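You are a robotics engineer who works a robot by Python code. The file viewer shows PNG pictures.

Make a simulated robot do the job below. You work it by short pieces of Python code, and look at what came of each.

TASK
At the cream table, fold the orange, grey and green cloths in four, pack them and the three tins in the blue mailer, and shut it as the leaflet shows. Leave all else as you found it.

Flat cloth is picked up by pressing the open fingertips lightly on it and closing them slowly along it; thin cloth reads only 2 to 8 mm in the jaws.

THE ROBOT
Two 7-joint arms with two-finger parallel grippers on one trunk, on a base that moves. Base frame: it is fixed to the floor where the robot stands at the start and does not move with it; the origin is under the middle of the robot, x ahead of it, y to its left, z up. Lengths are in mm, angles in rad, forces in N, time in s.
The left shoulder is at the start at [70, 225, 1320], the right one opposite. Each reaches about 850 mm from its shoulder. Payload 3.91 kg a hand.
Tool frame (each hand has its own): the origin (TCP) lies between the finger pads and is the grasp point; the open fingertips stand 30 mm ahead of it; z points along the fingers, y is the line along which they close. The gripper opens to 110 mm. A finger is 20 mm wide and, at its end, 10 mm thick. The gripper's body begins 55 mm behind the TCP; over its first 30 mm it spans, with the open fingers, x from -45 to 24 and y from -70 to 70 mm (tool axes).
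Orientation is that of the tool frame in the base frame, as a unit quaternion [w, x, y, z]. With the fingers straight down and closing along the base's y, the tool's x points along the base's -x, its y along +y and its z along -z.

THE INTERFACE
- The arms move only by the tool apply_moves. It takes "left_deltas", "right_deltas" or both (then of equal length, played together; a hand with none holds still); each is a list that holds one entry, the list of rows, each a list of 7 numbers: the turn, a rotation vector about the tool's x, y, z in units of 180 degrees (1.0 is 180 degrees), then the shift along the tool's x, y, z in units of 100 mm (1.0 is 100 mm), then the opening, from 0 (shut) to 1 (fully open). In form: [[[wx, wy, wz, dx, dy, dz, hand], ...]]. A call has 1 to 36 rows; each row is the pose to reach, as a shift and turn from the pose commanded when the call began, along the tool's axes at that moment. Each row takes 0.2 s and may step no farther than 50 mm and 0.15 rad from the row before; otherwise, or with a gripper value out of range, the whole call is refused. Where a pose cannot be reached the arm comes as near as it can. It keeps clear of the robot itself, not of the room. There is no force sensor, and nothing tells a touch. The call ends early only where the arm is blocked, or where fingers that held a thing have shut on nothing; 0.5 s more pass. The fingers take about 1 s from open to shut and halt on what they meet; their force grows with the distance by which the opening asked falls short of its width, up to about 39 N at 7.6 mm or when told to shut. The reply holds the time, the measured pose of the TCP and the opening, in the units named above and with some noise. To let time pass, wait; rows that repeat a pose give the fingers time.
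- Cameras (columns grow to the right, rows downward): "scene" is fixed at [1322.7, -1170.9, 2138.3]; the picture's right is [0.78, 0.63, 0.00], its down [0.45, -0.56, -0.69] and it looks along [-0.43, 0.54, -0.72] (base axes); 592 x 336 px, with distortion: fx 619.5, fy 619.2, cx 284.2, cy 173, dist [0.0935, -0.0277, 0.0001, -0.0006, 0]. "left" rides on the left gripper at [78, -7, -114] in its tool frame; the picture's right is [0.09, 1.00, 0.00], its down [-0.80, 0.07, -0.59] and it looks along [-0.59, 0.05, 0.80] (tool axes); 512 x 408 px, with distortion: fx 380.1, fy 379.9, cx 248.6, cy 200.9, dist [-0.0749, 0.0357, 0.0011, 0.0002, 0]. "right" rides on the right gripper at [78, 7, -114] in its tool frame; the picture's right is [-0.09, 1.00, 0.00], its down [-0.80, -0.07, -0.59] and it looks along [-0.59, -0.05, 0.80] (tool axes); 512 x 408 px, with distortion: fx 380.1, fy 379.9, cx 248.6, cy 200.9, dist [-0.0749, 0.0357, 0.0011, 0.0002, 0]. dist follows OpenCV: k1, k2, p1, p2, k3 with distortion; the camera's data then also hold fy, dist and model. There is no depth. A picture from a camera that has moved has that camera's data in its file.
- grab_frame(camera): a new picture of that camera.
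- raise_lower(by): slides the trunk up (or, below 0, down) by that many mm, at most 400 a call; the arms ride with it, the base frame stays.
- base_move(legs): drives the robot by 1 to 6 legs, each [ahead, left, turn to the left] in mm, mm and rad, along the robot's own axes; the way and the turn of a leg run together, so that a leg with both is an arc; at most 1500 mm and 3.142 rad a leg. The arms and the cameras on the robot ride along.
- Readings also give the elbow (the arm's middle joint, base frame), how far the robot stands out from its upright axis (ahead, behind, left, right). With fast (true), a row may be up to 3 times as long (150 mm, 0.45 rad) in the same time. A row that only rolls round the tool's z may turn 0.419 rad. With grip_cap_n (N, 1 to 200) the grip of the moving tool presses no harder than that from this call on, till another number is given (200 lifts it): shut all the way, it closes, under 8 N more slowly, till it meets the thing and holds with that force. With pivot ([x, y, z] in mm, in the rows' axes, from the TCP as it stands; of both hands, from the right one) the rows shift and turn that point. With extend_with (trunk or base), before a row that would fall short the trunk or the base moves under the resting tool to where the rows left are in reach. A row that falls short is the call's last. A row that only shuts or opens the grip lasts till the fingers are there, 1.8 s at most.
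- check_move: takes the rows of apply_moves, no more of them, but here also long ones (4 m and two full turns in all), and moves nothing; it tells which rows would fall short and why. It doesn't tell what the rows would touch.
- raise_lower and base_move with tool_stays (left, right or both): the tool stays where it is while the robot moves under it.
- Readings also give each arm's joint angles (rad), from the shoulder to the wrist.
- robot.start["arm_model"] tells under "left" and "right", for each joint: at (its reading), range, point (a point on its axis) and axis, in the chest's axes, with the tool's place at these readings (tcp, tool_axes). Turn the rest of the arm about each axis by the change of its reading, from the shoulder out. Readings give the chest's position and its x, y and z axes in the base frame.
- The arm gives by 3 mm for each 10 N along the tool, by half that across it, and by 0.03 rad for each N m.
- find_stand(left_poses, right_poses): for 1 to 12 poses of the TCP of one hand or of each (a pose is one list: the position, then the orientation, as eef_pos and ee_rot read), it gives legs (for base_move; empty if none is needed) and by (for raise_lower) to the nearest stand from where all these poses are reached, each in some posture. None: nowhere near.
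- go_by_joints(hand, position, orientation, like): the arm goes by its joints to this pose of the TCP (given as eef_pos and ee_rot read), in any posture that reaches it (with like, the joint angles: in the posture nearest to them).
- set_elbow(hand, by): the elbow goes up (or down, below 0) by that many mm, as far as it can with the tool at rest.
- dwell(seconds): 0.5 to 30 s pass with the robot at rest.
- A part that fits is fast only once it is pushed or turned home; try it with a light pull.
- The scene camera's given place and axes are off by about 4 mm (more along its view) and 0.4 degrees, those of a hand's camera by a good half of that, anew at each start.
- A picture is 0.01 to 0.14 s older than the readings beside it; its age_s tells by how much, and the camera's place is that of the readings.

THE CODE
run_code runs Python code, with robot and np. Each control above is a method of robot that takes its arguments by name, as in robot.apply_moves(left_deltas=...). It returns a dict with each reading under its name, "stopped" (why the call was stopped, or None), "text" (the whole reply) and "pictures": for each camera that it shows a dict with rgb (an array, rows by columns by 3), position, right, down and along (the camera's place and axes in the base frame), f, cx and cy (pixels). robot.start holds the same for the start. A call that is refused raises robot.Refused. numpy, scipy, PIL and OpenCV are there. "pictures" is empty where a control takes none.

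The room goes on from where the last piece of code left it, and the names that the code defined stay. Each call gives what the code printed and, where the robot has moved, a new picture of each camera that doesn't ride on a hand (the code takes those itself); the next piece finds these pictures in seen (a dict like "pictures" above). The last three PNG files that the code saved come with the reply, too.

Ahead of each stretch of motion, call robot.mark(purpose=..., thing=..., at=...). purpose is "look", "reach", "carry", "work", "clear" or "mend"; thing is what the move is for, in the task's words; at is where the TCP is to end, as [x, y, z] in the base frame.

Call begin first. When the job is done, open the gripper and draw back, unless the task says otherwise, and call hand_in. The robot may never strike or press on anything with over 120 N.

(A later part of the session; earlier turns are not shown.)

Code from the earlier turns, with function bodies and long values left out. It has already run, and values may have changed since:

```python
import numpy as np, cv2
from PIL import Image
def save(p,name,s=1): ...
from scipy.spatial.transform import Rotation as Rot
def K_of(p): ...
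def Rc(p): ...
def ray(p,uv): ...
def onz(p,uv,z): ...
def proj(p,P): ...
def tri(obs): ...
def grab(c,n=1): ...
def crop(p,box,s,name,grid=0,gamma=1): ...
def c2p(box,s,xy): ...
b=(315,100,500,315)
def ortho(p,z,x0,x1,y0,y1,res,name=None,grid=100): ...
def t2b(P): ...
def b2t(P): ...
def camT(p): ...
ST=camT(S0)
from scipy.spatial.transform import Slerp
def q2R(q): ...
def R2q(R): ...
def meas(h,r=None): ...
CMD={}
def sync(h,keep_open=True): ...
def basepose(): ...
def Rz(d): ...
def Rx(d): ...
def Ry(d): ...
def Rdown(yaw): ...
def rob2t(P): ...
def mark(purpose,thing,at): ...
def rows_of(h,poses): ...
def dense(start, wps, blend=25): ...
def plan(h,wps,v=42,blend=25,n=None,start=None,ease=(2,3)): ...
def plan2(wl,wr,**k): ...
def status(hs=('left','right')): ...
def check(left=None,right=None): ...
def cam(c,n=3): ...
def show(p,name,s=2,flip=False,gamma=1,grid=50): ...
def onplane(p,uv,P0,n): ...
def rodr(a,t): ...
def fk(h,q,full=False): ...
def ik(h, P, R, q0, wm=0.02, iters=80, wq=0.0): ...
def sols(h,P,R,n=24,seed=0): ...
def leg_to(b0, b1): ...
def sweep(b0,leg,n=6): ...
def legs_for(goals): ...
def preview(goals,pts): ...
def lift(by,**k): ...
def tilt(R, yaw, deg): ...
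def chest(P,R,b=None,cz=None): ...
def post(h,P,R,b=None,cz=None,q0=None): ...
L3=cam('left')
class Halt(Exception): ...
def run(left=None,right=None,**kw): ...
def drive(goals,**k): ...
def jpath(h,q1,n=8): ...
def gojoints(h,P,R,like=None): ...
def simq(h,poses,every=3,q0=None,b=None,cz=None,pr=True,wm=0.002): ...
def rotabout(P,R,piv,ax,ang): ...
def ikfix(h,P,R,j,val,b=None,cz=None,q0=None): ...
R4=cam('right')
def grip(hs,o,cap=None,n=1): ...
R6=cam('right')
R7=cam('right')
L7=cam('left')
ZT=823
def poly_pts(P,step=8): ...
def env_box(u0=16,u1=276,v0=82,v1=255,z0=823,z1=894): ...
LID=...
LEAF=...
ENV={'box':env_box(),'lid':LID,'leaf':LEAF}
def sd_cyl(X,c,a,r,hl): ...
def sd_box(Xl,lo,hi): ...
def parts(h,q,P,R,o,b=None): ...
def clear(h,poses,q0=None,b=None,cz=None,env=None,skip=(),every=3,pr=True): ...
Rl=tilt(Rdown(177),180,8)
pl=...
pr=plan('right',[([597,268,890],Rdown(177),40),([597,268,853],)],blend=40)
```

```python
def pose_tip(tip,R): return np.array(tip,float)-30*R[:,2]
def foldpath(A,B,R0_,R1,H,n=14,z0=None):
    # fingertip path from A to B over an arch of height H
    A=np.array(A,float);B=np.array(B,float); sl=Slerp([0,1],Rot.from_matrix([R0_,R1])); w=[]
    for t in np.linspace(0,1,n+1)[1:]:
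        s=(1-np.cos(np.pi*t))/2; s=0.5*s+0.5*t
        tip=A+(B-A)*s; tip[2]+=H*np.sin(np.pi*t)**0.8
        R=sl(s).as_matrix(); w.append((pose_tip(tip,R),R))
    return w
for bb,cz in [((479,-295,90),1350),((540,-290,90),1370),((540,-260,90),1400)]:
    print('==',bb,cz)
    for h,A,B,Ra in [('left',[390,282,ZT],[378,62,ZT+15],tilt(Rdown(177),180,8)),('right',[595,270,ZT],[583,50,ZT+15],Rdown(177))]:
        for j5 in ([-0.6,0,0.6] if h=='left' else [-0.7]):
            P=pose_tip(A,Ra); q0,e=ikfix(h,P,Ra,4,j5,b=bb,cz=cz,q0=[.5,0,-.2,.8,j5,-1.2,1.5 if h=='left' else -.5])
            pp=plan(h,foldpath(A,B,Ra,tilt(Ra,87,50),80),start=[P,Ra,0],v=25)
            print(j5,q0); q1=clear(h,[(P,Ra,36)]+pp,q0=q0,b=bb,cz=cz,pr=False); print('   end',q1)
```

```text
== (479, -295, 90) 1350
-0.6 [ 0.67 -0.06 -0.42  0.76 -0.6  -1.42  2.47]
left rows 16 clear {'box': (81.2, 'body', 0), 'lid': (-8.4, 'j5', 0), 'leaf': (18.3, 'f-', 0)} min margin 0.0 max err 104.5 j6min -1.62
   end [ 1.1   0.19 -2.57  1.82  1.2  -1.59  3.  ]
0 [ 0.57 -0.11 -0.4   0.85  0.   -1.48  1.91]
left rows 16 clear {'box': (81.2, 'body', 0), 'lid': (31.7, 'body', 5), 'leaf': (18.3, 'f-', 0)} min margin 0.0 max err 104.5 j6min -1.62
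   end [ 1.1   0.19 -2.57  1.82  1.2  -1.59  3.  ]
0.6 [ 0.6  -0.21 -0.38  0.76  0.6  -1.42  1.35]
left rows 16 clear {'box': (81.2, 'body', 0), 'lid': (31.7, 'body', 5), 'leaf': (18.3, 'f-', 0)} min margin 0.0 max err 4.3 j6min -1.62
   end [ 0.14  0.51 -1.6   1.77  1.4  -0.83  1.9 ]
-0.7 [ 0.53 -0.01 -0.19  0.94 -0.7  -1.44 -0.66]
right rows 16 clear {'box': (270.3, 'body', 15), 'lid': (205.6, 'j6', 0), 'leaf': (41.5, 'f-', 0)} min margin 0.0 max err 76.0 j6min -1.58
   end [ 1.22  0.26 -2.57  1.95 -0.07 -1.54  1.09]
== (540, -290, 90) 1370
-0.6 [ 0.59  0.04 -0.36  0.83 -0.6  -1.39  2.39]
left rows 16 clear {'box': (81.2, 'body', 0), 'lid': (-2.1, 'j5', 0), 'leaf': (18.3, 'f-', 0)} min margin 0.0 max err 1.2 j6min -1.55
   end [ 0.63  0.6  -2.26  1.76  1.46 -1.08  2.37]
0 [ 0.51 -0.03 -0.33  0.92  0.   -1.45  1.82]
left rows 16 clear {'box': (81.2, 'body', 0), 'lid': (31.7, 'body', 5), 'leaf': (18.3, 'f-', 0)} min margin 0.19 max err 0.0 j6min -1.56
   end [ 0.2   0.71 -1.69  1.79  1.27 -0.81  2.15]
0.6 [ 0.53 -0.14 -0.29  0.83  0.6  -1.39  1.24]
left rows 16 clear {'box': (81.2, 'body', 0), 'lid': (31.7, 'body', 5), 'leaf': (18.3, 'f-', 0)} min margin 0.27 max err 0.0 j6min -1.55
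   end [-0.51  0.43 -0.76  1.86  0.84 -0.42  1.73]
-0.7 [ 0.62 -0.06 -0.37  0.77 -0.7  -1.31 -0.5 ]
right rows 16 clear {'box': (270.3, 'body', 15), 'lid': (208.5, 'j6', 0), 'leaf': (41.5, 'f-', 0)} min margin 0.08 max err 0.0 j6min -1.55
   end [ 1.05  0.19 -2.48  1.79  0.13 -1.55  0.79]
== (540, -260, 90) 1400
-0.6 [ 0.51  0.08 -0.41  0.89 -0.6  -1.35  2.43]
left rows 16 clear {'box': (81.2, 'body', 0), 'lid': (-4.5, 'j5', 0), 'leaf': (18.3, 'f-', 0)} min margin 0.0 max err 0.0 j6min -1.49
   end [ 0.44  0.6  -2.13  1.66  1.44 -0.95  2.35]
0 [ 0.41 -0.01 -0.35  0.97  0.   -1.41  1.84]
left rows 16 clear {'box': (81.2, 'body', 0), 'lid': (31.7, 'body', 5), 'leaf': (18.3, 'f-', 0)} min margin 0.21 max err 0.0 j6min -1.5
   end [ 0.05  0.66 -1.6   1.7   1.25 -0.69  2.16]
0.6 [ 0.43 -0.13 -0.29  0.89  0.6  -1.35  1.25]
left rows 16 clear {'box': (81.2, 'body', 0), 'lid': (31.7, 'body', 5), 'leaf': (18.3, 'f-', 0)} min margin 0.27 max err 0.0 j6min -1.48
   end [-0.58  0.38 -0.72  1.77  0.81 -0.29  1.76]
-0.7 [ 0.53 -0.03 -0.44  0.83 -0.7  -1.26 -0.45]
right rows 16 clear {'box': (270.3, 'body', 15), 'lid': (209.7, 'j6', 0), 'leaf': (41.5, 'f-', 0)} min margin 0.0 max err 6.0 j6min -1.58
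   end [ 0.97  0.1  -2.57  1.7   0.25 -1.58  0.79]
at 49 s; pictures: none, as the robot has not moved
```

```python
Rl=tilt(Rdown(177),180,5); Rr=Rdown(177)
Al=np.array([390,284,ZT]); Ar=np.array([594,272,ZT])
pl=plan('left',[([300,100,965],tilt(Rdown(70),90,22),60),([385,130,930],tilt(Rdown(130),90,15),40),(pose_tip(Al+[0,-10,35],Rl),Rl,32),(pose_tip(Al+[0,0,10],Rl),Rl,32)],blend=40)
pr=plan('right',[(pose_tip(Ar+[0,-10,35],Rr),Rr,32),(pose_tip(Ar+[0,0,10],Rr),Rr,32)],blend=40,n=len(pl))
ql=clear('left',pl); qr=clear('right',pr)
for tl in [35,50]:
    fl=plan('left',foldpath(Al-[0,16,0],[378,80,ZT+18],Rl,tilt(Rl,87,tl),70),start=[pose_tip(Al-[0,16,0],Rl),Rl,0],v=25,n=16)
    fr=plan('right',foldpath(Ar-[0,16,0],[582,68,ZT+18],Rr,tilt(Rr,87,tl),70),start=[pose_tip(Ar-[0,16,0],Rr),Rr,0],v=25,n=16)
    print(tl); check(pl[1::2]+[pl[-1]]+fl,pr[1::2]+[pr[-1]]+fr)
    print(clear('left',fl,q0=ql,every=4),clear('right',fr,q0=qr,every=4))
```

```text
0 [184. 117. 998.] [-0.23 -0.12  0.22  2.07  0.16 -1.56 -1.92] e 0.0 m 0.28
   3 [221. 111. 988.] [-0.3  -0.11  0.07  2.08  0.35 -1.47 -1.62] e 0.0 m 0.29
   6 [260. 106. 976.] [-0.35 -0.08 -0.1   2.08  0.58 -1.36 -1.29] e 0.0 m 0.32
   9 [299. 101. 965.] [-0.35 -0.08 -0.27  2.04  0.81 -1.24 -0.99] e 0.0 m 0.32
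   12 [332. 111. 952.] [-0.24 -0.1  -0.38  1.91  1.06 -1.22 -0.72] e 0.0 m 0.3
   15 [364. 123. 939.] [-0.15 -0.19 -0.41  1.76  1.17 -1.2  -0.41] e 0.0 m 0.21
   18 [386. 153. 923.] [ 0.01 -0.27 -0.38  1.54  1.22 -1.2  -0.04] e 0.0 m 0.14
   21 [390. 220. 904.] [ 0.33 -0.32 -0.25  1.08  1.16 -1.22  0.42] e 0.0 m 0.08
   24 [392. 278. 873.] [ 0.7  -0.34 -0.03  0.48  0.81 -1.1   1.01] e 0.0 m 0.06
   25 [393. 284. 863.] [ 0.76 -0.33 -0.02  0.36  0.69 -1.07  1.14] e 0.0 m 0.08
left rows 26 clear {'box': (31.1, 'f+', 12), 'lid': (26.7, 'body', 23), 'leaf': (21.0, 'f-', 25)} min margin 0.05 max err 0.0 j6min -1.56
   0 [ 699.  137. 1029.] [-0.3   0.13  0.09  2.16 -0.66 -1.3   0.64] e 0.0 m 0.35
   3 [ 686.  152. 1012.] [-0.2   0.07  0.11  2.04 -0.8  -1.32  0.53] e 0.0 m 0.47
   6 [672. 169. 993.] [-0.1   0.04  0.11  1.91 -0.91 -1.35  0.42] e 0.0 m 0.44
   9 [659. 185. 975.] [ 0.    0.03  0.09  1.76 -0.98 -1.38  0.3 ] e 0.0 m 0.43
   12 [645. 201. 956.] [ 0.11  0.04  0.04  1.6  -1.02 -1.39  0.18] e 0.0 m 0.44
   15 [631. 218. 938.] [ 0.22  0.06 -0.03  1.42 -1.03 -1.39  0.06] e 0.0 m 0.43
   18 [617. 234. 919.] [ 0.35  0.08 -0.13  1.23 -1.01 -1.36 -0.08] e 0.0 m 0.45
   21 [604. 250. 901.] [ 0.49  0.08 -0.25  1.   -0.97 -1.31 -0.24] e 0.0 m 0.48
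   24 [595. 270. 868.] [ 0.65  0.05 -0.41  0.69 -0.81 -1.17 -0.44] e 0.0 m 0.45
   25 [594. 272. 863.] [ 0.67  0.04 -0.42  0.64 -0.78 -1.14 -0.47] e 0.0 m 0.45
right rows 26 clear {'box': (271.4, 'body', 25), 'lid': (208.6, 'j6', 25), 'leaf': (42.4, 'f-', 25)} min margin 0.35 max err 0.0 j6min -1.39
35
every row is in reach
   0 [392. 265. 860.] [ 0.63 -0.34 -0.04  0.54  0.81 -1.1   1.02] e 0.0 m 0.06
   4 [389. 218. 914.] [ 0.28 -0.25 -0.36  1.18  1.11 -1.28  0.83] e 0.0 m 0.15
   8 [385. 145. 929.] [-0.1  -0.12 -0.52  1.67  1.06 -1.12  0.94] e 0.0 m 0.28
   12 [381.  79. 894.] [-0.44 -0.02 -0.53  1.81  0.73 -0.76  1.27] e 0.0 m 0.38
   15 [380.  63. 866.] [-0.47  0.04 -0.54  1.74  0.66 -0.64  1.42] e 0.0 m 0.44
left rows 16 clear {'box': (77.6, 'body', 15), 'lid': (23.8, 'j6', 1), 'leaf': (53.5, 'f-', 0)} min margin 0.06 max err 0.0 j6min -1.28
   0 [594. 253. 860.] [ 0.58  0.08 -0.42  0.78 -0.82 -1.17 -0.41] e 0.0 m 0.48
   4 [591. 206. 914.] [ 0.3   0.15 -0.35  1.34 -0.99 -1.34 -0.21] e 0.0 m 0.48
   8 [586. 133. 929.] [ 0.13  0.5  -0.7   1.8  -0.66 -1.24 -0.08] e 0.0 m 0.71
   12 [582.  67. 894.] [ 0.49  0.76 -1.62  1.89  0.25 -1.15 -0.15] e 0.0 m 0.63
   15 [581.  51. 866.] [ 0.55  0.69 -1.84  1.79  0.51 -1.11 -0.19] e 0.0 m 0.72
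right rows 16 clear {'box': (264.4, 'body', 15), 'lid': (211.9, 'j6', 0), 'leaf': (76.0, 'f-', 0)} min margin 0.48 max err 0.0 j6min -1.34
[-0.47  0.04 -0.54  1.74  0.66 -0.64  1.42] [ 0.55  0.69 -1.84  1.79  0.51 -1.11 -0.19]
50
every row is in reach
   0 [392. 265. 860.] [ 0.63 -0.34 -0.04  0.55  0.81 -1.1   1.01] e 0.0 m 0.06
   4 [389. 212. 916.] [ 0.19 -0.26 -0.35  1.29  1.08 -1.19  0.83] e 0.0 m 0.14
   8 [385. 141. 927.] [-0.25 -0.15 -0.46  1.75  0.84 -0.91  1.06] e 0.0 m 0.25
   12 [380.  74. 891.] [-0.53  0.03 -0.53  1.78  0.62 -0.42  1.42] e 0.0 m 0.43
   15 [379.  57. 860.] [-0.54  0.07 -0.56  1.66  0.6  -0.25  1.54] e 0.0 m 0.47
left rows 16 clear {'box': (77.7, 'body', 0), 'lid': (24.4, 'j6', 0), 'leaf': (53.8, 'f-', 0)} min margin 0.06 max err 0.0 j6min -1.21
   0 [594. 253. 860.] [ 0.58  0.08 -0.43  0.79 -0.82 -1.17 -0.41] e 0.0 m 0.48
   4 [591. 200. 916.] [ 0.27  0.24 -0.46  1.45 -0.89 -1.28 -0.19] e 0.0 m 0.58
   8 [586. 129. 927.] [ 0.3   0.7  -1.1   1.87 -0.2  -1.16 -0.13] e 0.0 m 0.65
   12 [582.  62. 891.] [ 0.72  0.57 -2.18  1.76  1.04 -1.15 -0.4 ] e 0.0 m 0.38
   15 [581.  45. 860.] [ 0.62  0.47 -2.24  1.58  1.23 -1.08 -0.47] e 0.0 m 0.23
right rows 16 clear {'box': (265.9, 'body', 15), 'lid': (212.2, 'j6', 0), 'leaf': (76.2, 'f-', 0)} min margin 0.23 max err 0.0 j6min -1.28
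[-0.54  0.07 -0.56  1.66  0.6  -0.25  1.54] [ 0.62  0.47 -2.24  1.58  1.23 -1.08 -0.47]
at 49 s; pictures: scene
```

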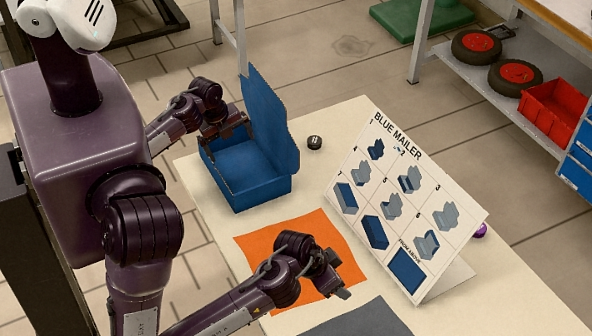

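```python
mark('reach','orange cloth',pose_tip(Al,Rl))
drive([(520,-270,90)])
L8=cam('left'); R8=cam('right')
pl=plan('left',[([320,110,968],tilt(Rdown(70),90,22),60),([392,140,930],tilt(Rdown(130),90,15),40),(pose_tip(Al+[0,-10,45],Rl),Rl,32),(pose_tip(Al+[0,0,22],Rl),Rl,32)],blend=40)
pr=plan('right',[(pose_tip(Ar+[0,-10,45],Rr),Rr,32),(pose_tip(Ar+[0,0,22],Rr),Rr,32)],blend=40,n=len(pl))
ql=clear('left',pl,every=5); qr=clear('right',pr,every=5); check(pl,pr)
```

```text
left pos [ 224.2   144.09 1000.  ] err [0. 0. 0.] rot err [0. 0. 0.] open 110.0 elbow [ 334.36 -244.12 1114.  ] q [-0.225, -0.143, 0.26, 2.079, 0.124, -1.571, -1.983]
right pos [ 745.67  161.48 1030.  ] err [0. 0. 0.] rot err [0. 0. 0.] open 60.3 elbow [ 794.16 -273.91 1122.  ] q [-0.323, 0.154, 0.07, 2.189, -0.623, -1.295, 0.667]
t 50.7 base [ 520.48 -266.78] 89.74 chest z 1408.7 stopped None
   0 [229. 143. 999.] [-0.24 -0.12  0.21  2.08  0.16 -1.56 -1.91] e 0.0 m 0.28
   5 [280. 124. 981.] [-0.38 -0.13 -0.    2.12  0.5  -1.39 -1.42] e 0.0 m 0.27
   10 [333. 115. 961.] [-0.39 -0.15 -0.23  2.06  0.87 -1.21 -0.93] e 0.0 m 0.26
   15 [380. 135. 937.] [-0.22 -0.22 -0.31  1.84  1.15 -1.18 -0.42] e 0.0 m 0.18
   20 [392. 220. 911.] [ 0.23 -0.27 -0.25  1.28  1.3  -1.26  0.2 ] e 0.0 m 0.14
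   24 [393. 284. 875.] [ 0.55 -0.3  -0.04  0.74  0.97 -1.18  0.79] e 0.0 m 0.1
left rows 25 clear {'box': (40.8, 'f+', 11), 'lid': (26.9, 'body', 23), 'leaf': (28.9, 'f-', 24)} min margin 0.1 max err 0.0 j6min -1.56
   0 [ 743.  163. 1028.] [-0.3   0.11  0.1   2.16 -0.67 -1.3   0.63] e 0.0 m 0.36
   5 [711. 185. 999.] [-0.15  0.05  0.09  1.97 -0.87 -1.35  0.46] e 0.0 m 0.45
   10 [677. 207. 970.] [ 0.02  0.02  0.03  1.74 -0.99 -1.41  0.26] e 0.0 m 0.42
   15 [643. 230. 941.] [ 0.19  0.02 -0.08  1.47 -1.02 -1.44  0.06] e 0.0 m 0.42
   20 [609. 252. 911.] [ 0.41  0.02 -0.25  1.13 -0.99 -1.4  -0.16] e 0.0 m 0.42
   24 [594. 272. 875.] [ 0.58  0.01 -0.43  0.82 -0.84 -1.25 -0.34] e 0.0 m 0.41
right rows 25 clear {'box': (272.7, 'body', 24), 'lid': (214.0, 'j6', 24), 'leaf': (46.8, 'f-', 24)} min margin 0.36 max err 0.0 j6min -1.44
every row is in reach
at 51 s; pictures: scene
```

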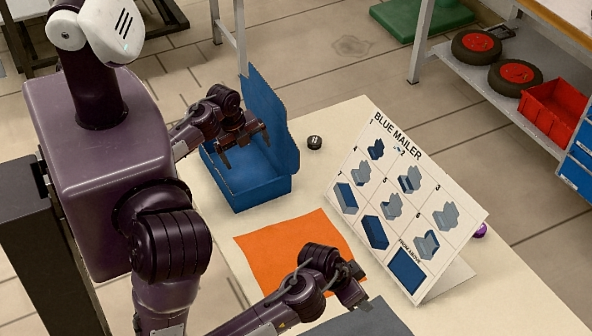

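```python
pl=plan('left',[([320,110,968],tilt(Rdown(70),90,22),60),([392,140,930],tilt(Rdown(135),90,14),40),([394,185,915],tilt(Rl,90,5),32)],blend=40)
pr=plan('right',[([600,200,925],Rr,32)],blend=40,n=len(pl))
run(pl,pr)
L9=cam('left'); R9=cam('right')
pl=plan('left',[(pose_tip(Al+[0,-10,40],Rl),Rl,32),(pose_tip(Al+[0,0,20],Rl),Rl,32)],blend=40)
pr=plan('right',[(pose_tip(Ar+[0,-10,40],Rr),Rr,32),(pose_tip(Ar+[0,0,20],Rr),Rr,32)],blend=40,n=len(pl))
ql=clear('left',pl,every=2); qr=clear('right',pr,every=5)
def two(a,b_,name,s=1.5,gamma=1):
    im=np.hstack([a['rgb'],b_['rgb']]); im=(255*(im/255.)**gamma).astype(np.uint8)
    Image.fromarray(cv2.resize(im,None,fx=s,fy=s,interpolation=cv2.INTER_CUBIC)).save(name)
two(L9,R9,'a.png')
```

```text
left pos [394.38 184.11 915.6 ] err [ 0.38 -0.89  0.6 ] rot err [ 0.1 -0.2 -0.1] open 32.0 elbow [ 314.62 -134.56 1116.  ] q [0.152, -0.024, -0.543, 1.447, 1.319, -1.506, 0.747]
right pos [598.24 199.27 925.9 ] err [-1.76 -0.73  0.9 ] rot err [ 0.2  0.  -0.2] open 34.1 elbow [ 717.45 -101.18 1127.  ] q [0.265, -0.091, -0.143, 1.319, -1.222, -1.623, -0.138]
t 57.3 base [ 520.43 -266.91] 89.74 chest z 1409.2 stopped None
   0 [394. 200. 911.] [ 0.19 -0.07 -0.5   1.36  1.23 -1.49  0.8 ] e 0.0 m 0.24
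   2 [393. 259. 893.] [ 0.38 -0.19 -0.29  1.03  0.96 -1.39  0.91] e 0.0 m 0.21
   4 [393. 284. 873.] [ 0.49 -0.22 -0.18  0.82  0.79 -1.29  1.02] e 0.0 m 0.18
left rows 5 clear {'box': (83.1, 'body', 4), 'lid': (27.8, 'body', 3), 'leaf': (27.3, 'f-', 4)} min margin 0.18 max err 0.0 j6min -1.49
   0 [599. 211. 919.] [ 0.32 -0.05 -0.19  1.24 -1.16 -1.56 -0.17] e 0.0 m 0.3
   4 [594. 272. 873.] [ 0.58  0.01 -0.45  0.8  -0.84 -1.23 -0.34] e 0.0 m 0.41
right rows 5 clear {'box': (272.5, 'body', 4), 'lid': (214.0, 'j6', 4), 'leaf': (45.8, 'f-', 4)} min margin 0.3 max err 0.0 j6min -1.56
at 57 s; pictures: scene, a.png
```

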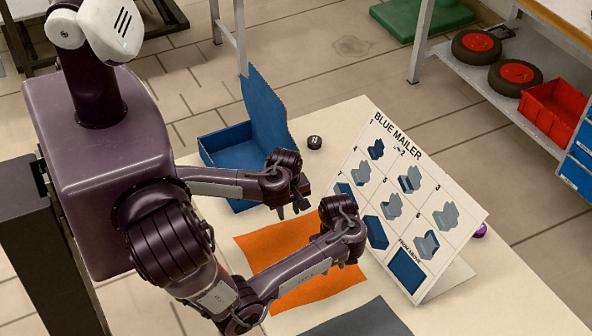

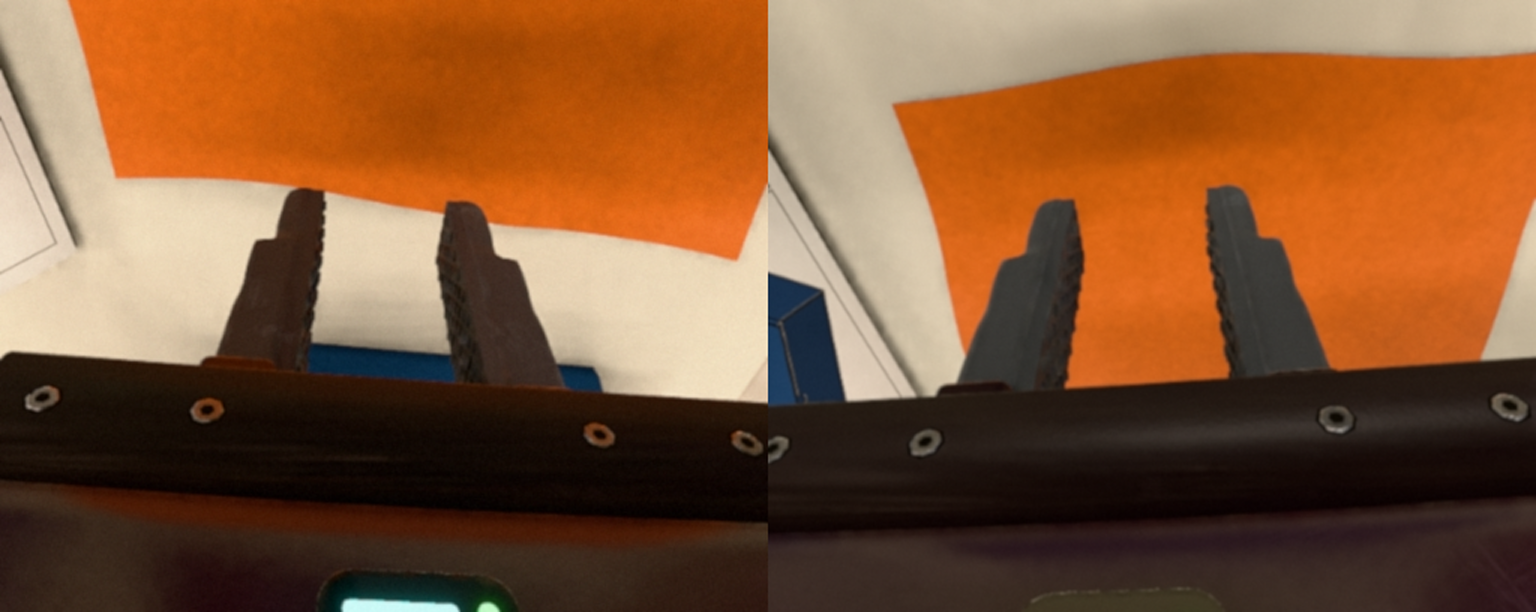

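```python
run(pl,pr)
L10=cam('left'); R10=cam('right'); two(L10,R10,'a.png')
def corner(p,uv,w=5):
    a=p['rgb'].astype(np.float32); g=a[...,2].copy()
    c=np.array([[uv]],np.float32)
    cv2.cornerSubPix(g,c,(w,w),(-1,-1),(cv2.TERM_CRITERIA_COUNT|cv2.TERM_CRITERIA_EPS,40,0.01)); return c[0,0]
print(corner(L9,(77,118)),corner(L9,(492,173)),corner(R9,(84,69)))
print(proj(L10,[363,305,822]),proj(R10,[619,289,822]))
```

```text
left pos [392.45 283.6  874.  ] err [-0.16 -0.4   1.11] rot err [0.2 0.1 0. ] open 32.0 elbow [ 350.98  -54.57 1149.  ] q [0.436, -0.164, -0.25, 0.929, 0.661, -1.365, 1.169]
right pos [592.49 271.7  873.7 ] err [-1.51 -0.3   0.7 ] rot err [ 0.1  0.1 -0.2] open 34.1 elbow [ 742.22  -19.82 1167.  ] q [0.578, 0.012, -0.456, 0.834, -0.873, -1.239, -0.291]
t 59.8 base [ 520.43 -266.91] 89.74 chest z 1408.6 stopped None
[ 76.77 118.01] [490.72 173.32] [82.54 69.25]
[204.77 166.52] [199.36  76.36]
at 60 s; pictures: scene, a.png
```

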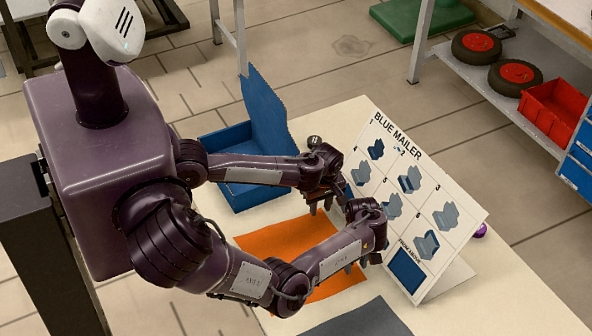

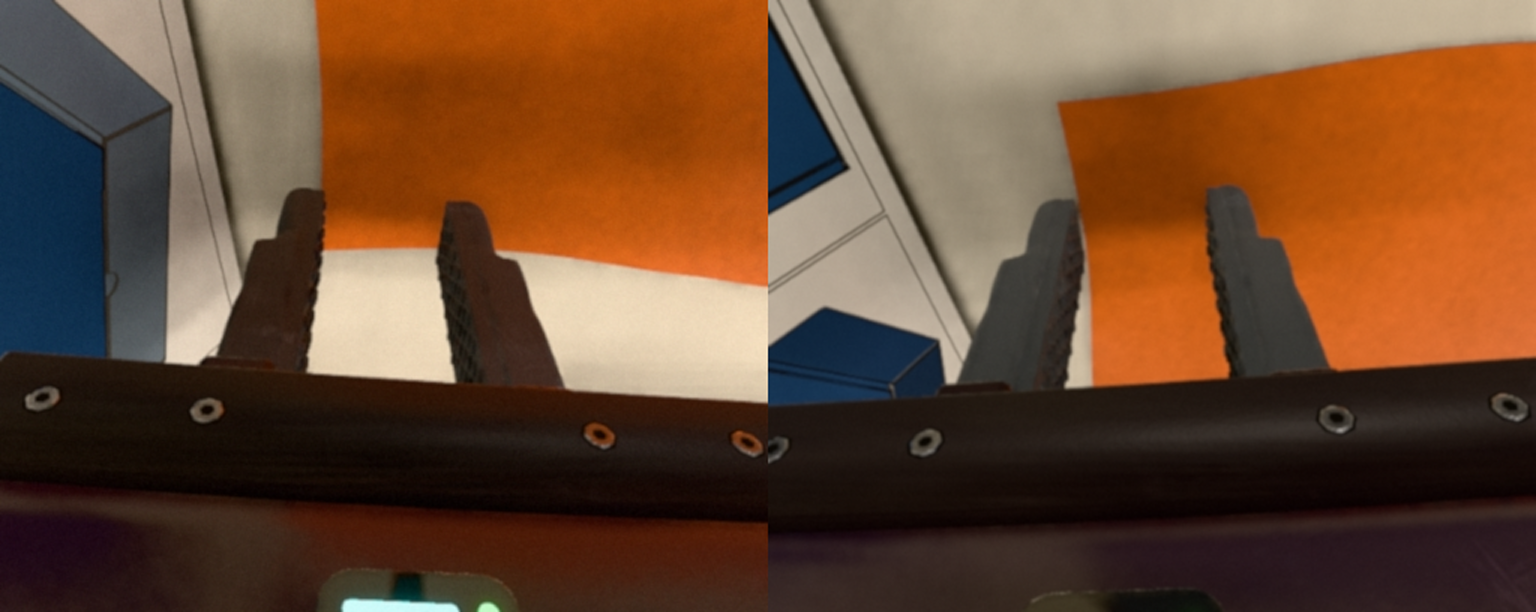

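```python
c=corner(R10,(194,68)); print(c)
print('far-right',tri([(R9,(82.5,69.25)),(R10,c)]),tri([(R9,(82.5,69.25)),(R10,c),(R7,corner(R7,(332,56)))]))
print('far-left',tri([(L9,(76.8,118)),(L7,corner(L7,(352,220)))]),tri([(L9,(76.8,118)),(R6,corner(R6,(268,173)))]))
print('near-left',tri([(L9,(491.5,173.3)),(L7,corner(L7,(109,233)))]),tri([(L9,(491.5,173.3)),(R6,corner(R6,(183,52)))]))
def overlay(p,pts,name,box=None,s=4,gamma=0.7):
    h,w=p['rgb'].shape[:2]; box=box or (0,0,w,h); x0,y0,x1,y1=box
    a=(255*(p['rgb'][y0:y1,x0:x1]/255.)**gamma).astype(np.uint8); a=cv2.resize(a,None,fx=s,fy=s,interpolation=cv2.INTER_CUBIC)
    for u,v in proj(p,np.array(pts).reshape(-1,3)): cv2.drawMarker(a,(int((u-x0+.5)*s),int((v-y0+.5)*s)),(0,255,0),cv2.MARKER_CROSS,9,1)
    if name: Image.fromarray(a).save(name)
    return a
ims=[]
for h,p in (('left',L10),('right',R10)):
    P,R,o=meas(h)
    pts=[P+R@[x,sy*(o/2+d),30] for x in (-10,10) for sy in (-1,1) for d in (0,10)]
    ims.append(overlay(p,pts,None,(160,100,350,200),6))
Image.fromarray(np.vstack(ims)).save('a.png')
```

```text
[192.68  67.89]
far-right (array([623.7 , 290.63, 824.4 ]), array([0.1, 0.1])) (array([622.24, 291.93, 820.04]), array([0.9, 0.5, 0.7]))
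far-left (array([362.46, 302.2 , 823.39]), array([3., 3.])) (array([361.68, 300.83, 822.05]), array([1.4, 1.4]))
near-left (array([348.25,  41.28, 824.48]), array([2.4, 2.4])) (array([347.11,  38.37, 823.56]), array([0.8, 0.8]))
at 60 s; pictures: a.png
```

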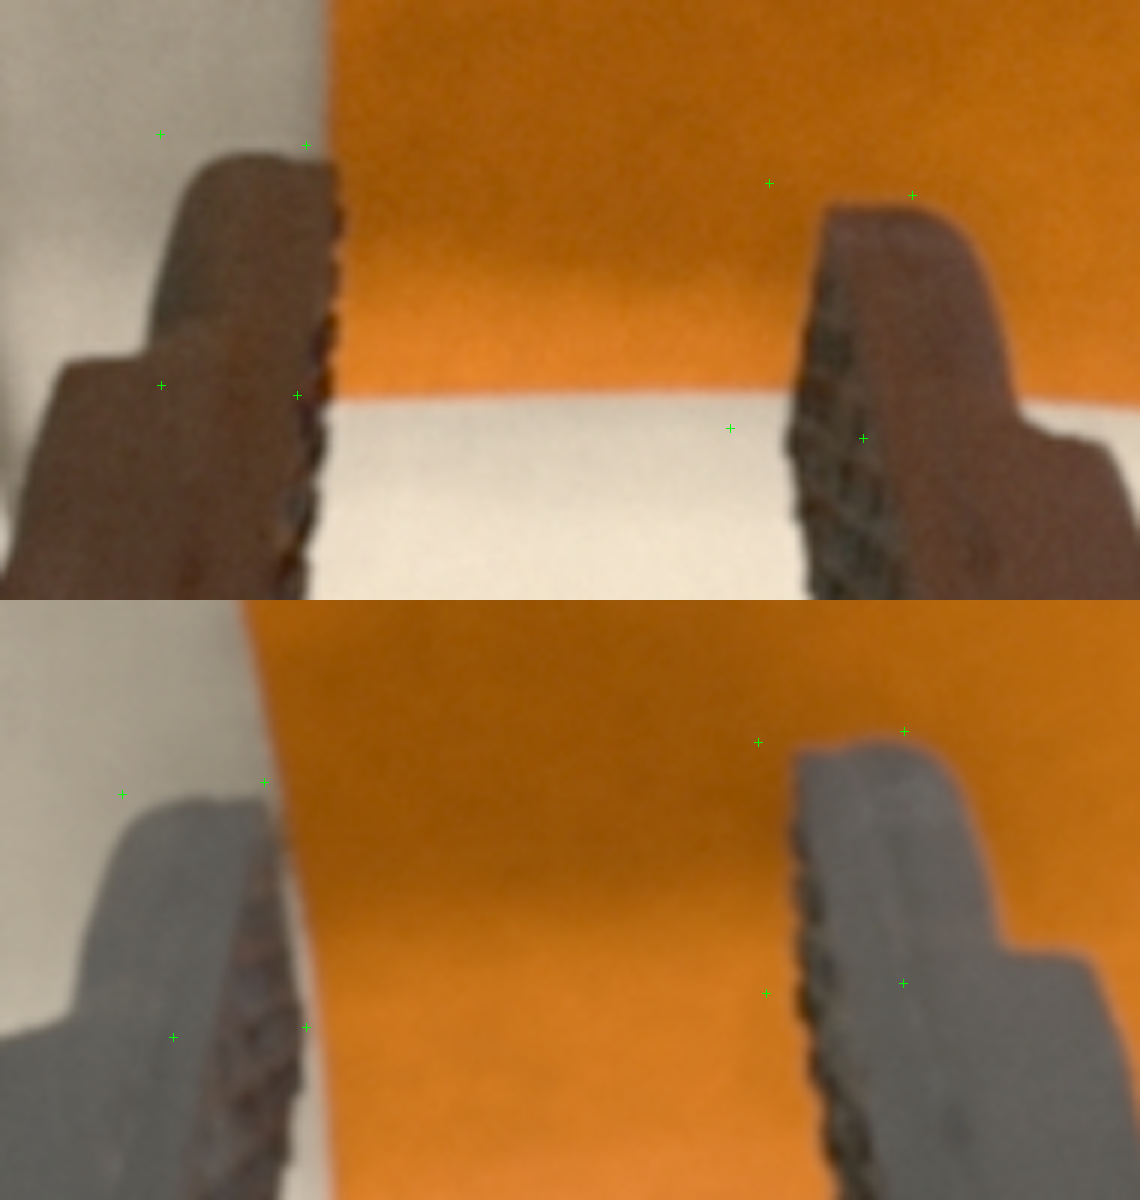

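```python
COFF={'left':np.array([-2.8,-0.9,0]),'right':np.array([-0.9,-0.7,0]),'scene':np.zeros(3)}
def fix(p,c):
    q=dict(p); q['position']=p['position']+COFF[c]@Rc(p); return q
def cam(c,n=3): return fix(camT(grab(c,n)),c)
for nme in ['L7','L8','L9','L10']: globals()[nme]=fix(globals()[nme],'left')
for nme in ['R4','R6','R7','R8','R9','R10']: globals()[nme]=fix(globals()[nme],'right')
print('far-left',tri([(L9,(76.8,118)),(L7,corner(L7,(352,220)))]),tri([(L9,(76.8,118)),(R6,corner(R6,(268,173)))]))
print('near-left',tri([(L9,(491.5,173.3)),(L7,corner(L7,(109,233)))]),tri([(L9,(491.5,173.3)),(R6,corner(R6,(183,52)))]))
def mask(p,col):
    hsv=cv2.cvtColor(cv2.GaussianBlur(p['rgb'],(3,3),0),cv2.COLOR_RGB2HSV).astype(int)
    H,S,V=hsv[...,0],hsv[...,1],hsv[...,2]
    if col=='orange': return (H<20)&(S>150)&(V>100)
ims=[ortho(p,824,300,680,0,340,0.5,None,grid=20) for p in (L9,R9)]
ims2=[ortho(p,824,300,680,0,340,0.5,None,grid=20) for p in (L10,R10)]
Image.fromarray(np.vstack([np.hstack(ims),np.hstack(ims2)])).save('a.png')
```

```text
far-left (array([363.35, 302.98, 821.78]), array([0.6, 0.6])) (array([362.63, 303.31, 820.68]), array([0.3, 0.3]))
near-left (array([347.51,  40.36, 822.02]), array([0.4, 0.4])) (array([347.62,  39.51, 821.71]), array([0.4, 0.4]))
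at 60 s; pictures: a.png
```

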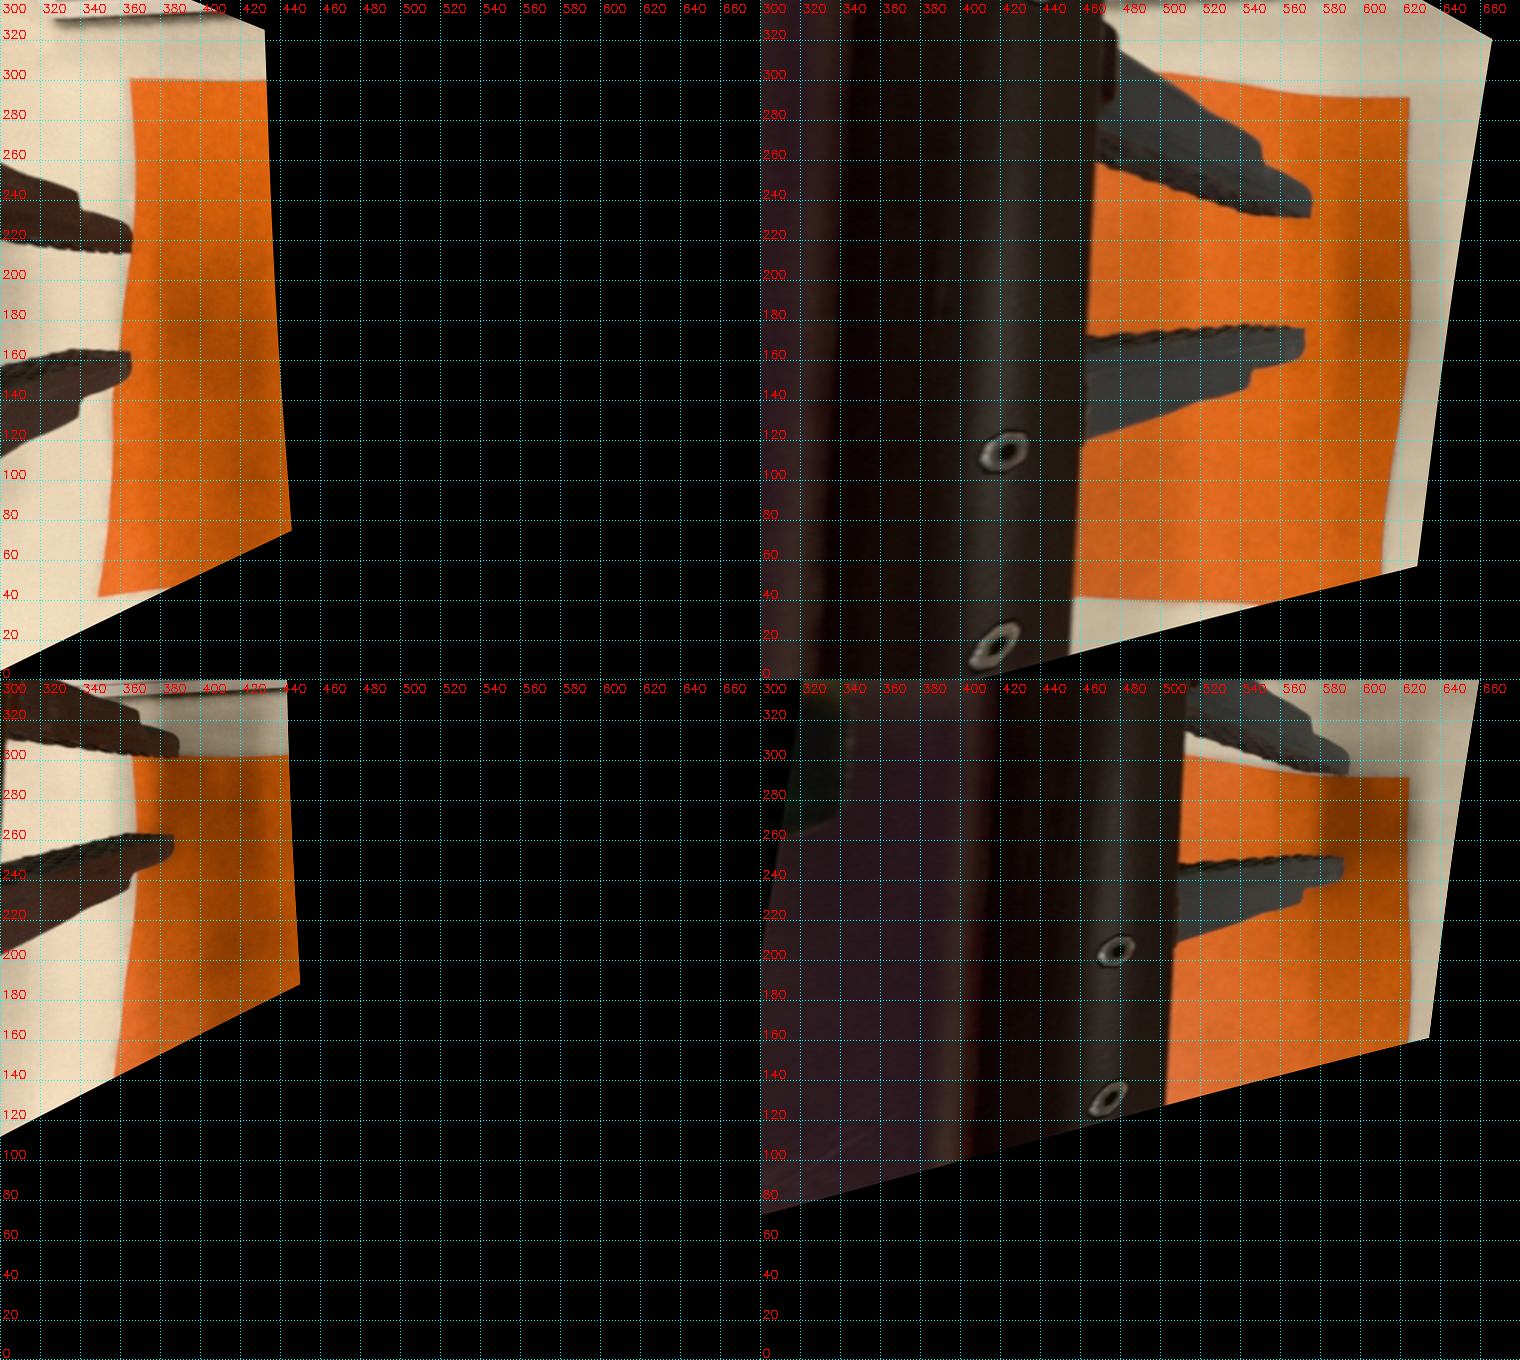

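```python
ZT=820.5
Al=np.array([388,282,820.5]); Ar=np.array([599,271,820.5])
pl=plan('left',[(pose_tip(Al,Rl),Rl,32)],v=9,n=4); pr=plan('right',[(pose_tip(Ar,Rr),Rr,32)],v=9,n=4)
mark('reach','orange cloth',pose_tip(Ar,Rr))
run(pl,pr)
L11=cam('left'); R11=cam('right'); two(L11,R11,'a.png',gamma=0.8)
```

```text
left pos [390.33 281.   851.8 ] err [-0.28 -1.    1.41] rot err [ 0.2 -0.4  0. ] open 32.0 elbow [ 350.98  -54.57 1150.  ] q [0.436, -0.166, -0.208, 0.864, 0.546, -1.302, 1.251]
right pos [597.26 271.33 852.4 ] err [-1.74  0.33  1.9 ] rot err [ 0.1  0.1 -0.2] open 31.2 elbow [ 743.73  -15.86 1170.  ] q [0.595, 0.019, -0.51, 0.754, -0.798, -1.161, -0.34]
t 61.6 base [ 520.39 -266.82] 89.74 chest z 1408.9 stopped None
at 62 s; pictures: scene, a.png
```

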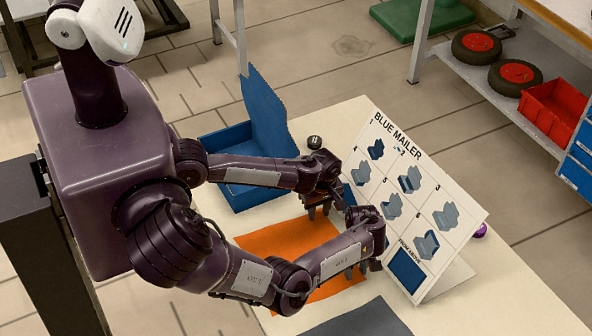

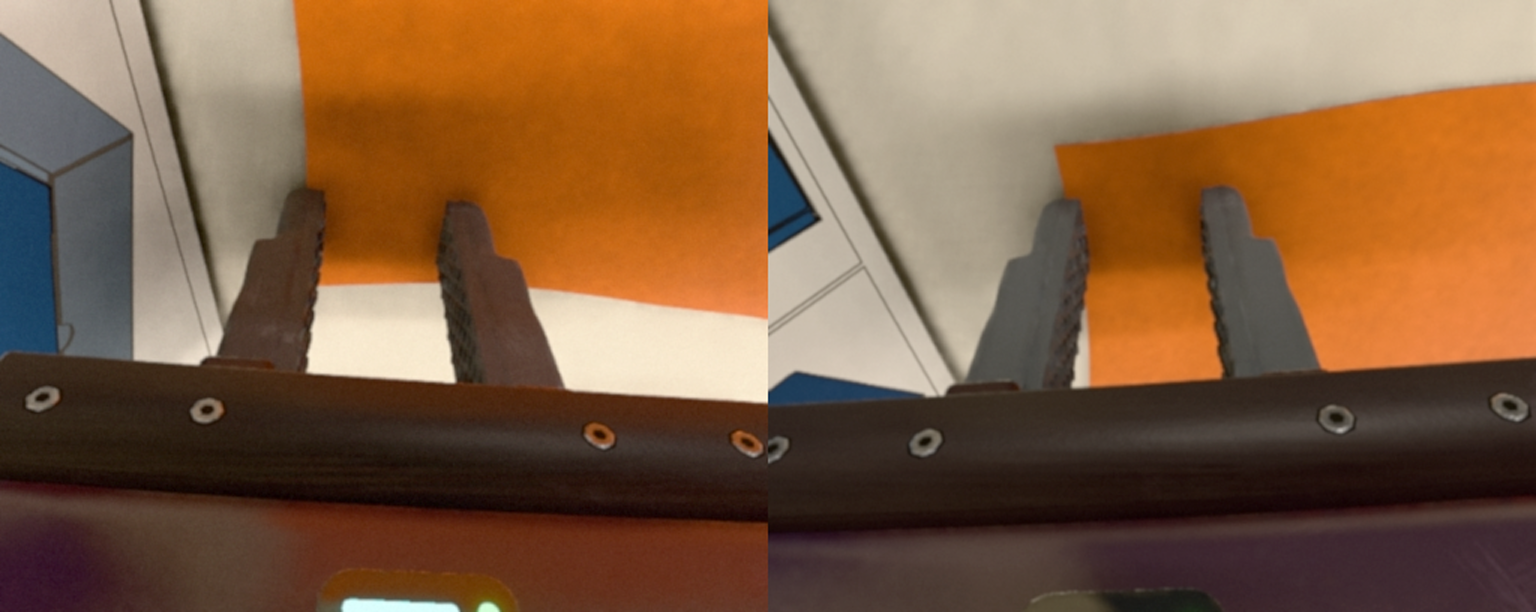

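```python
def pinch_rows(h,inward,press,shift,n=5):
    P,R,o=CMD[h]; inward=np.array(inward,float); P=P-[0,0,press]
    rows=[(P,R,o)]
    for i in range(1,n+1): rows.append((P+inward*shift*i/n,R,o*(1-i/n)))
    return rows+[rows[-1]]*3
din=Rz(-3)@[0,-1,0]
mark('work','orange cloth',CMD['right'][0]+din*13)
run(pinch_rows('left',din,2.0,13),pinch_rows('right',din,1.5,13),grip_cap_n=25)
L12=cam('left'); R12=cam('right'); two(L12,R12,'a.png',gamma=0.8)
```

```text
left pos [389.92 268.53 851.8 ] err [-0.01 -0.49  3.41] rot err [ 0.3 -0.3  0. ] open 0.0 elbow [ 349.11  -67.48 1143.  ] q [0.387, -0.155, -0.227, 0.932, 0.572, -1.319, 1.237]
right pos [596.44 258.78 852.3 ] err [-1.88  0.77  3.3 ] rot err [0.3 0.1 0.2] open 9.6 elbow [ 748.66  -26.8  1162.  ] q [0.552, 0.037, -0.51, 0.827, -0.824, -1.18, -0.309]
t 63.9 base [ 520.43 -266.91] 89.74 chest z 1408.9 stopped None
at 64 s; pictures: scene, a.png
```

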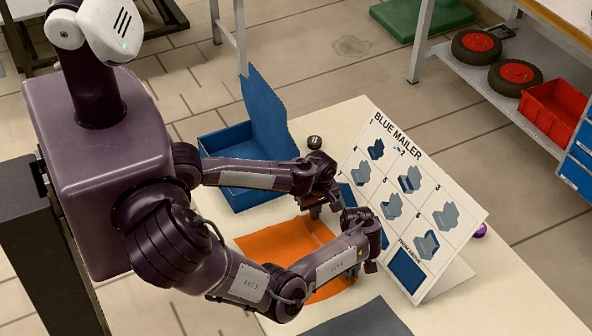

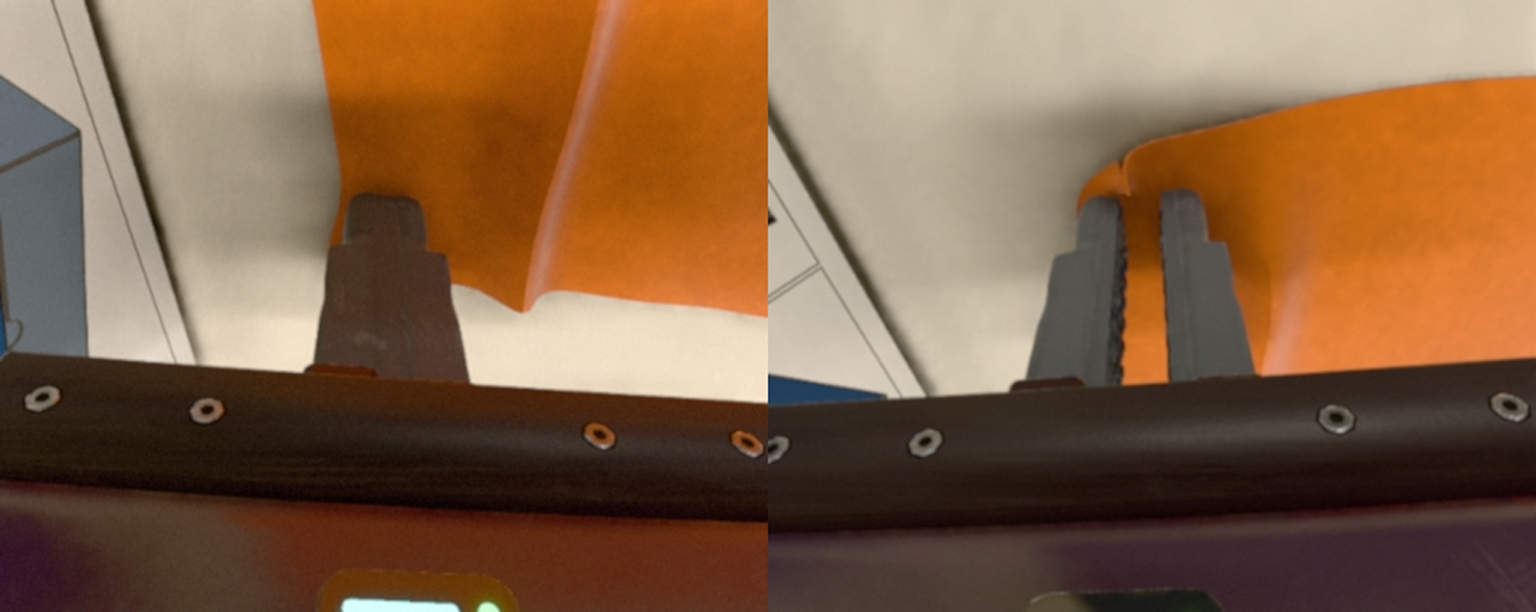

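```python
P,R,o=CMD['left']
mark('mend','orange cloth',P+[0,0,16])
Rl=tilt(Rdown(177),180,2)
run([(P+[0,0,7],R,0),(P+[0,0,15],R,20),(P+[0,0,18],Rl,44),(P+[0,0,18],Rl,44)])
status(['right'])
L13=cam('left'); R13=cam('right'); two(L13,R13,'a.png',gamma=0.8)
ortho(L13,822,340,460,160,340,0.25,'b.png',grid=20);
```

```text
left pos [389.93 267.77 867.  ] err [-0.   -1.25  0.61] rot err [ 0.5 -0.1  0.1] open 44.2 elbow [ 347.02  -75.   1139.  ] q [0.356, -0.154, -0.202, 1.025, 0.578, -1.372, 1.199]
t 65.5 base [ 520.39 -266.82] 89.74 chest z 1408.9 stopped None
right pos [596.36 258.97 852.3 ] err [-1.96  0.95  3.3 ] rot err [0.3 0.1 0.2] open 9.6 elbow [ 748.66  -26.8  1162.  ] q [0.55, 0.037, -0.51, 0.831, -0.826, -1.182, -0.307]
t 65.5 base [ 520.39 -266.82] 89.74 chest z 1408.9 stopped None
at 66 s; pictures: scene, a.png, b.png
```

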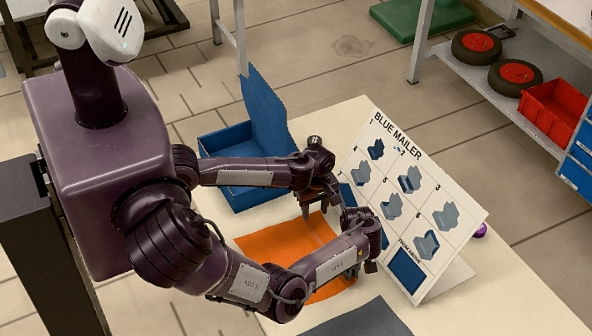

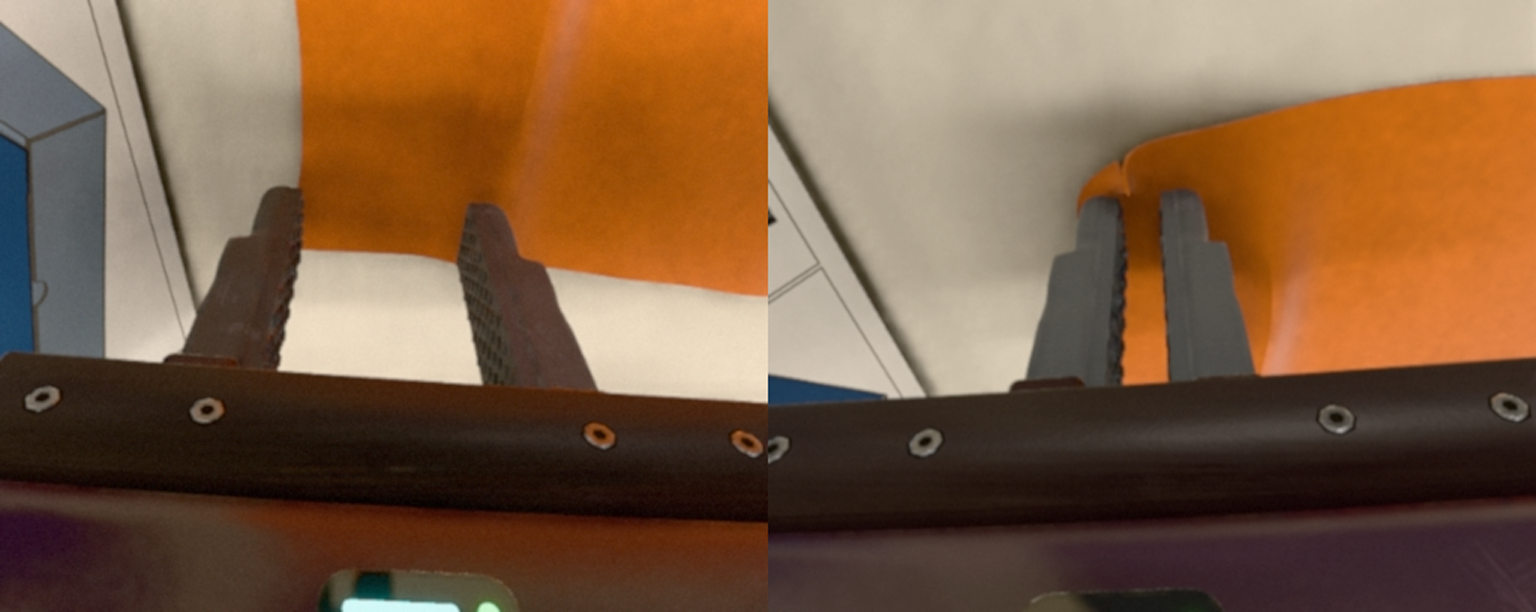

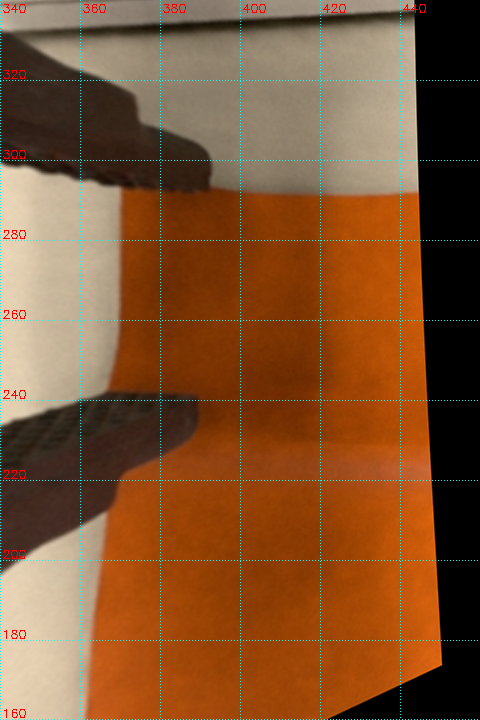

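```python
Al=np.array([391,267,818.2])
mark('mend','orange cloth',pose_tip(Al,Rl))
pl=plan('left',[(pose_tip(Al,Rl),Rl,44)],v=9,n=3)
P=pl[-1][0]
pl+=[(P,Rl,44)]+[(P,Rl,o) for o in (38,32,26,20,14,7,0,0,0)]
run(pl,[(CMD['right'][0],CMD['right'][1],0)],grip_cap_n=200)
L14=cam('left'); R14=cam('right'); two(L14,R14,'a.png',gamma=0.8)
```

```text
left pos [392.6  267.21 851.3 ] err [0.55 0.21 3.12] rot err [ 0.2 -0.5  0.2] open 2.3 elbow [ 345.28  -73.59 1139.  ] q [0.361, -0.148, -0.182, 0.974, 0.443, -1.335, 1.316]
right pos [596.22 258.79 852.3 ] err [-2.1   0.77  3.3 ] rot err [0.5 0.1 0.2] open 7.0 elbow [ 748.66  -26.8  1162.  ] q [0.55, 0.037, -0.513, 0.827, -0.82, -1.178, -0.309]
t 70.0 base [ 520.43 -266.91] 89.74 chest z 1409.0 stopped None
at 70 s; pictures: scene, a.png
```

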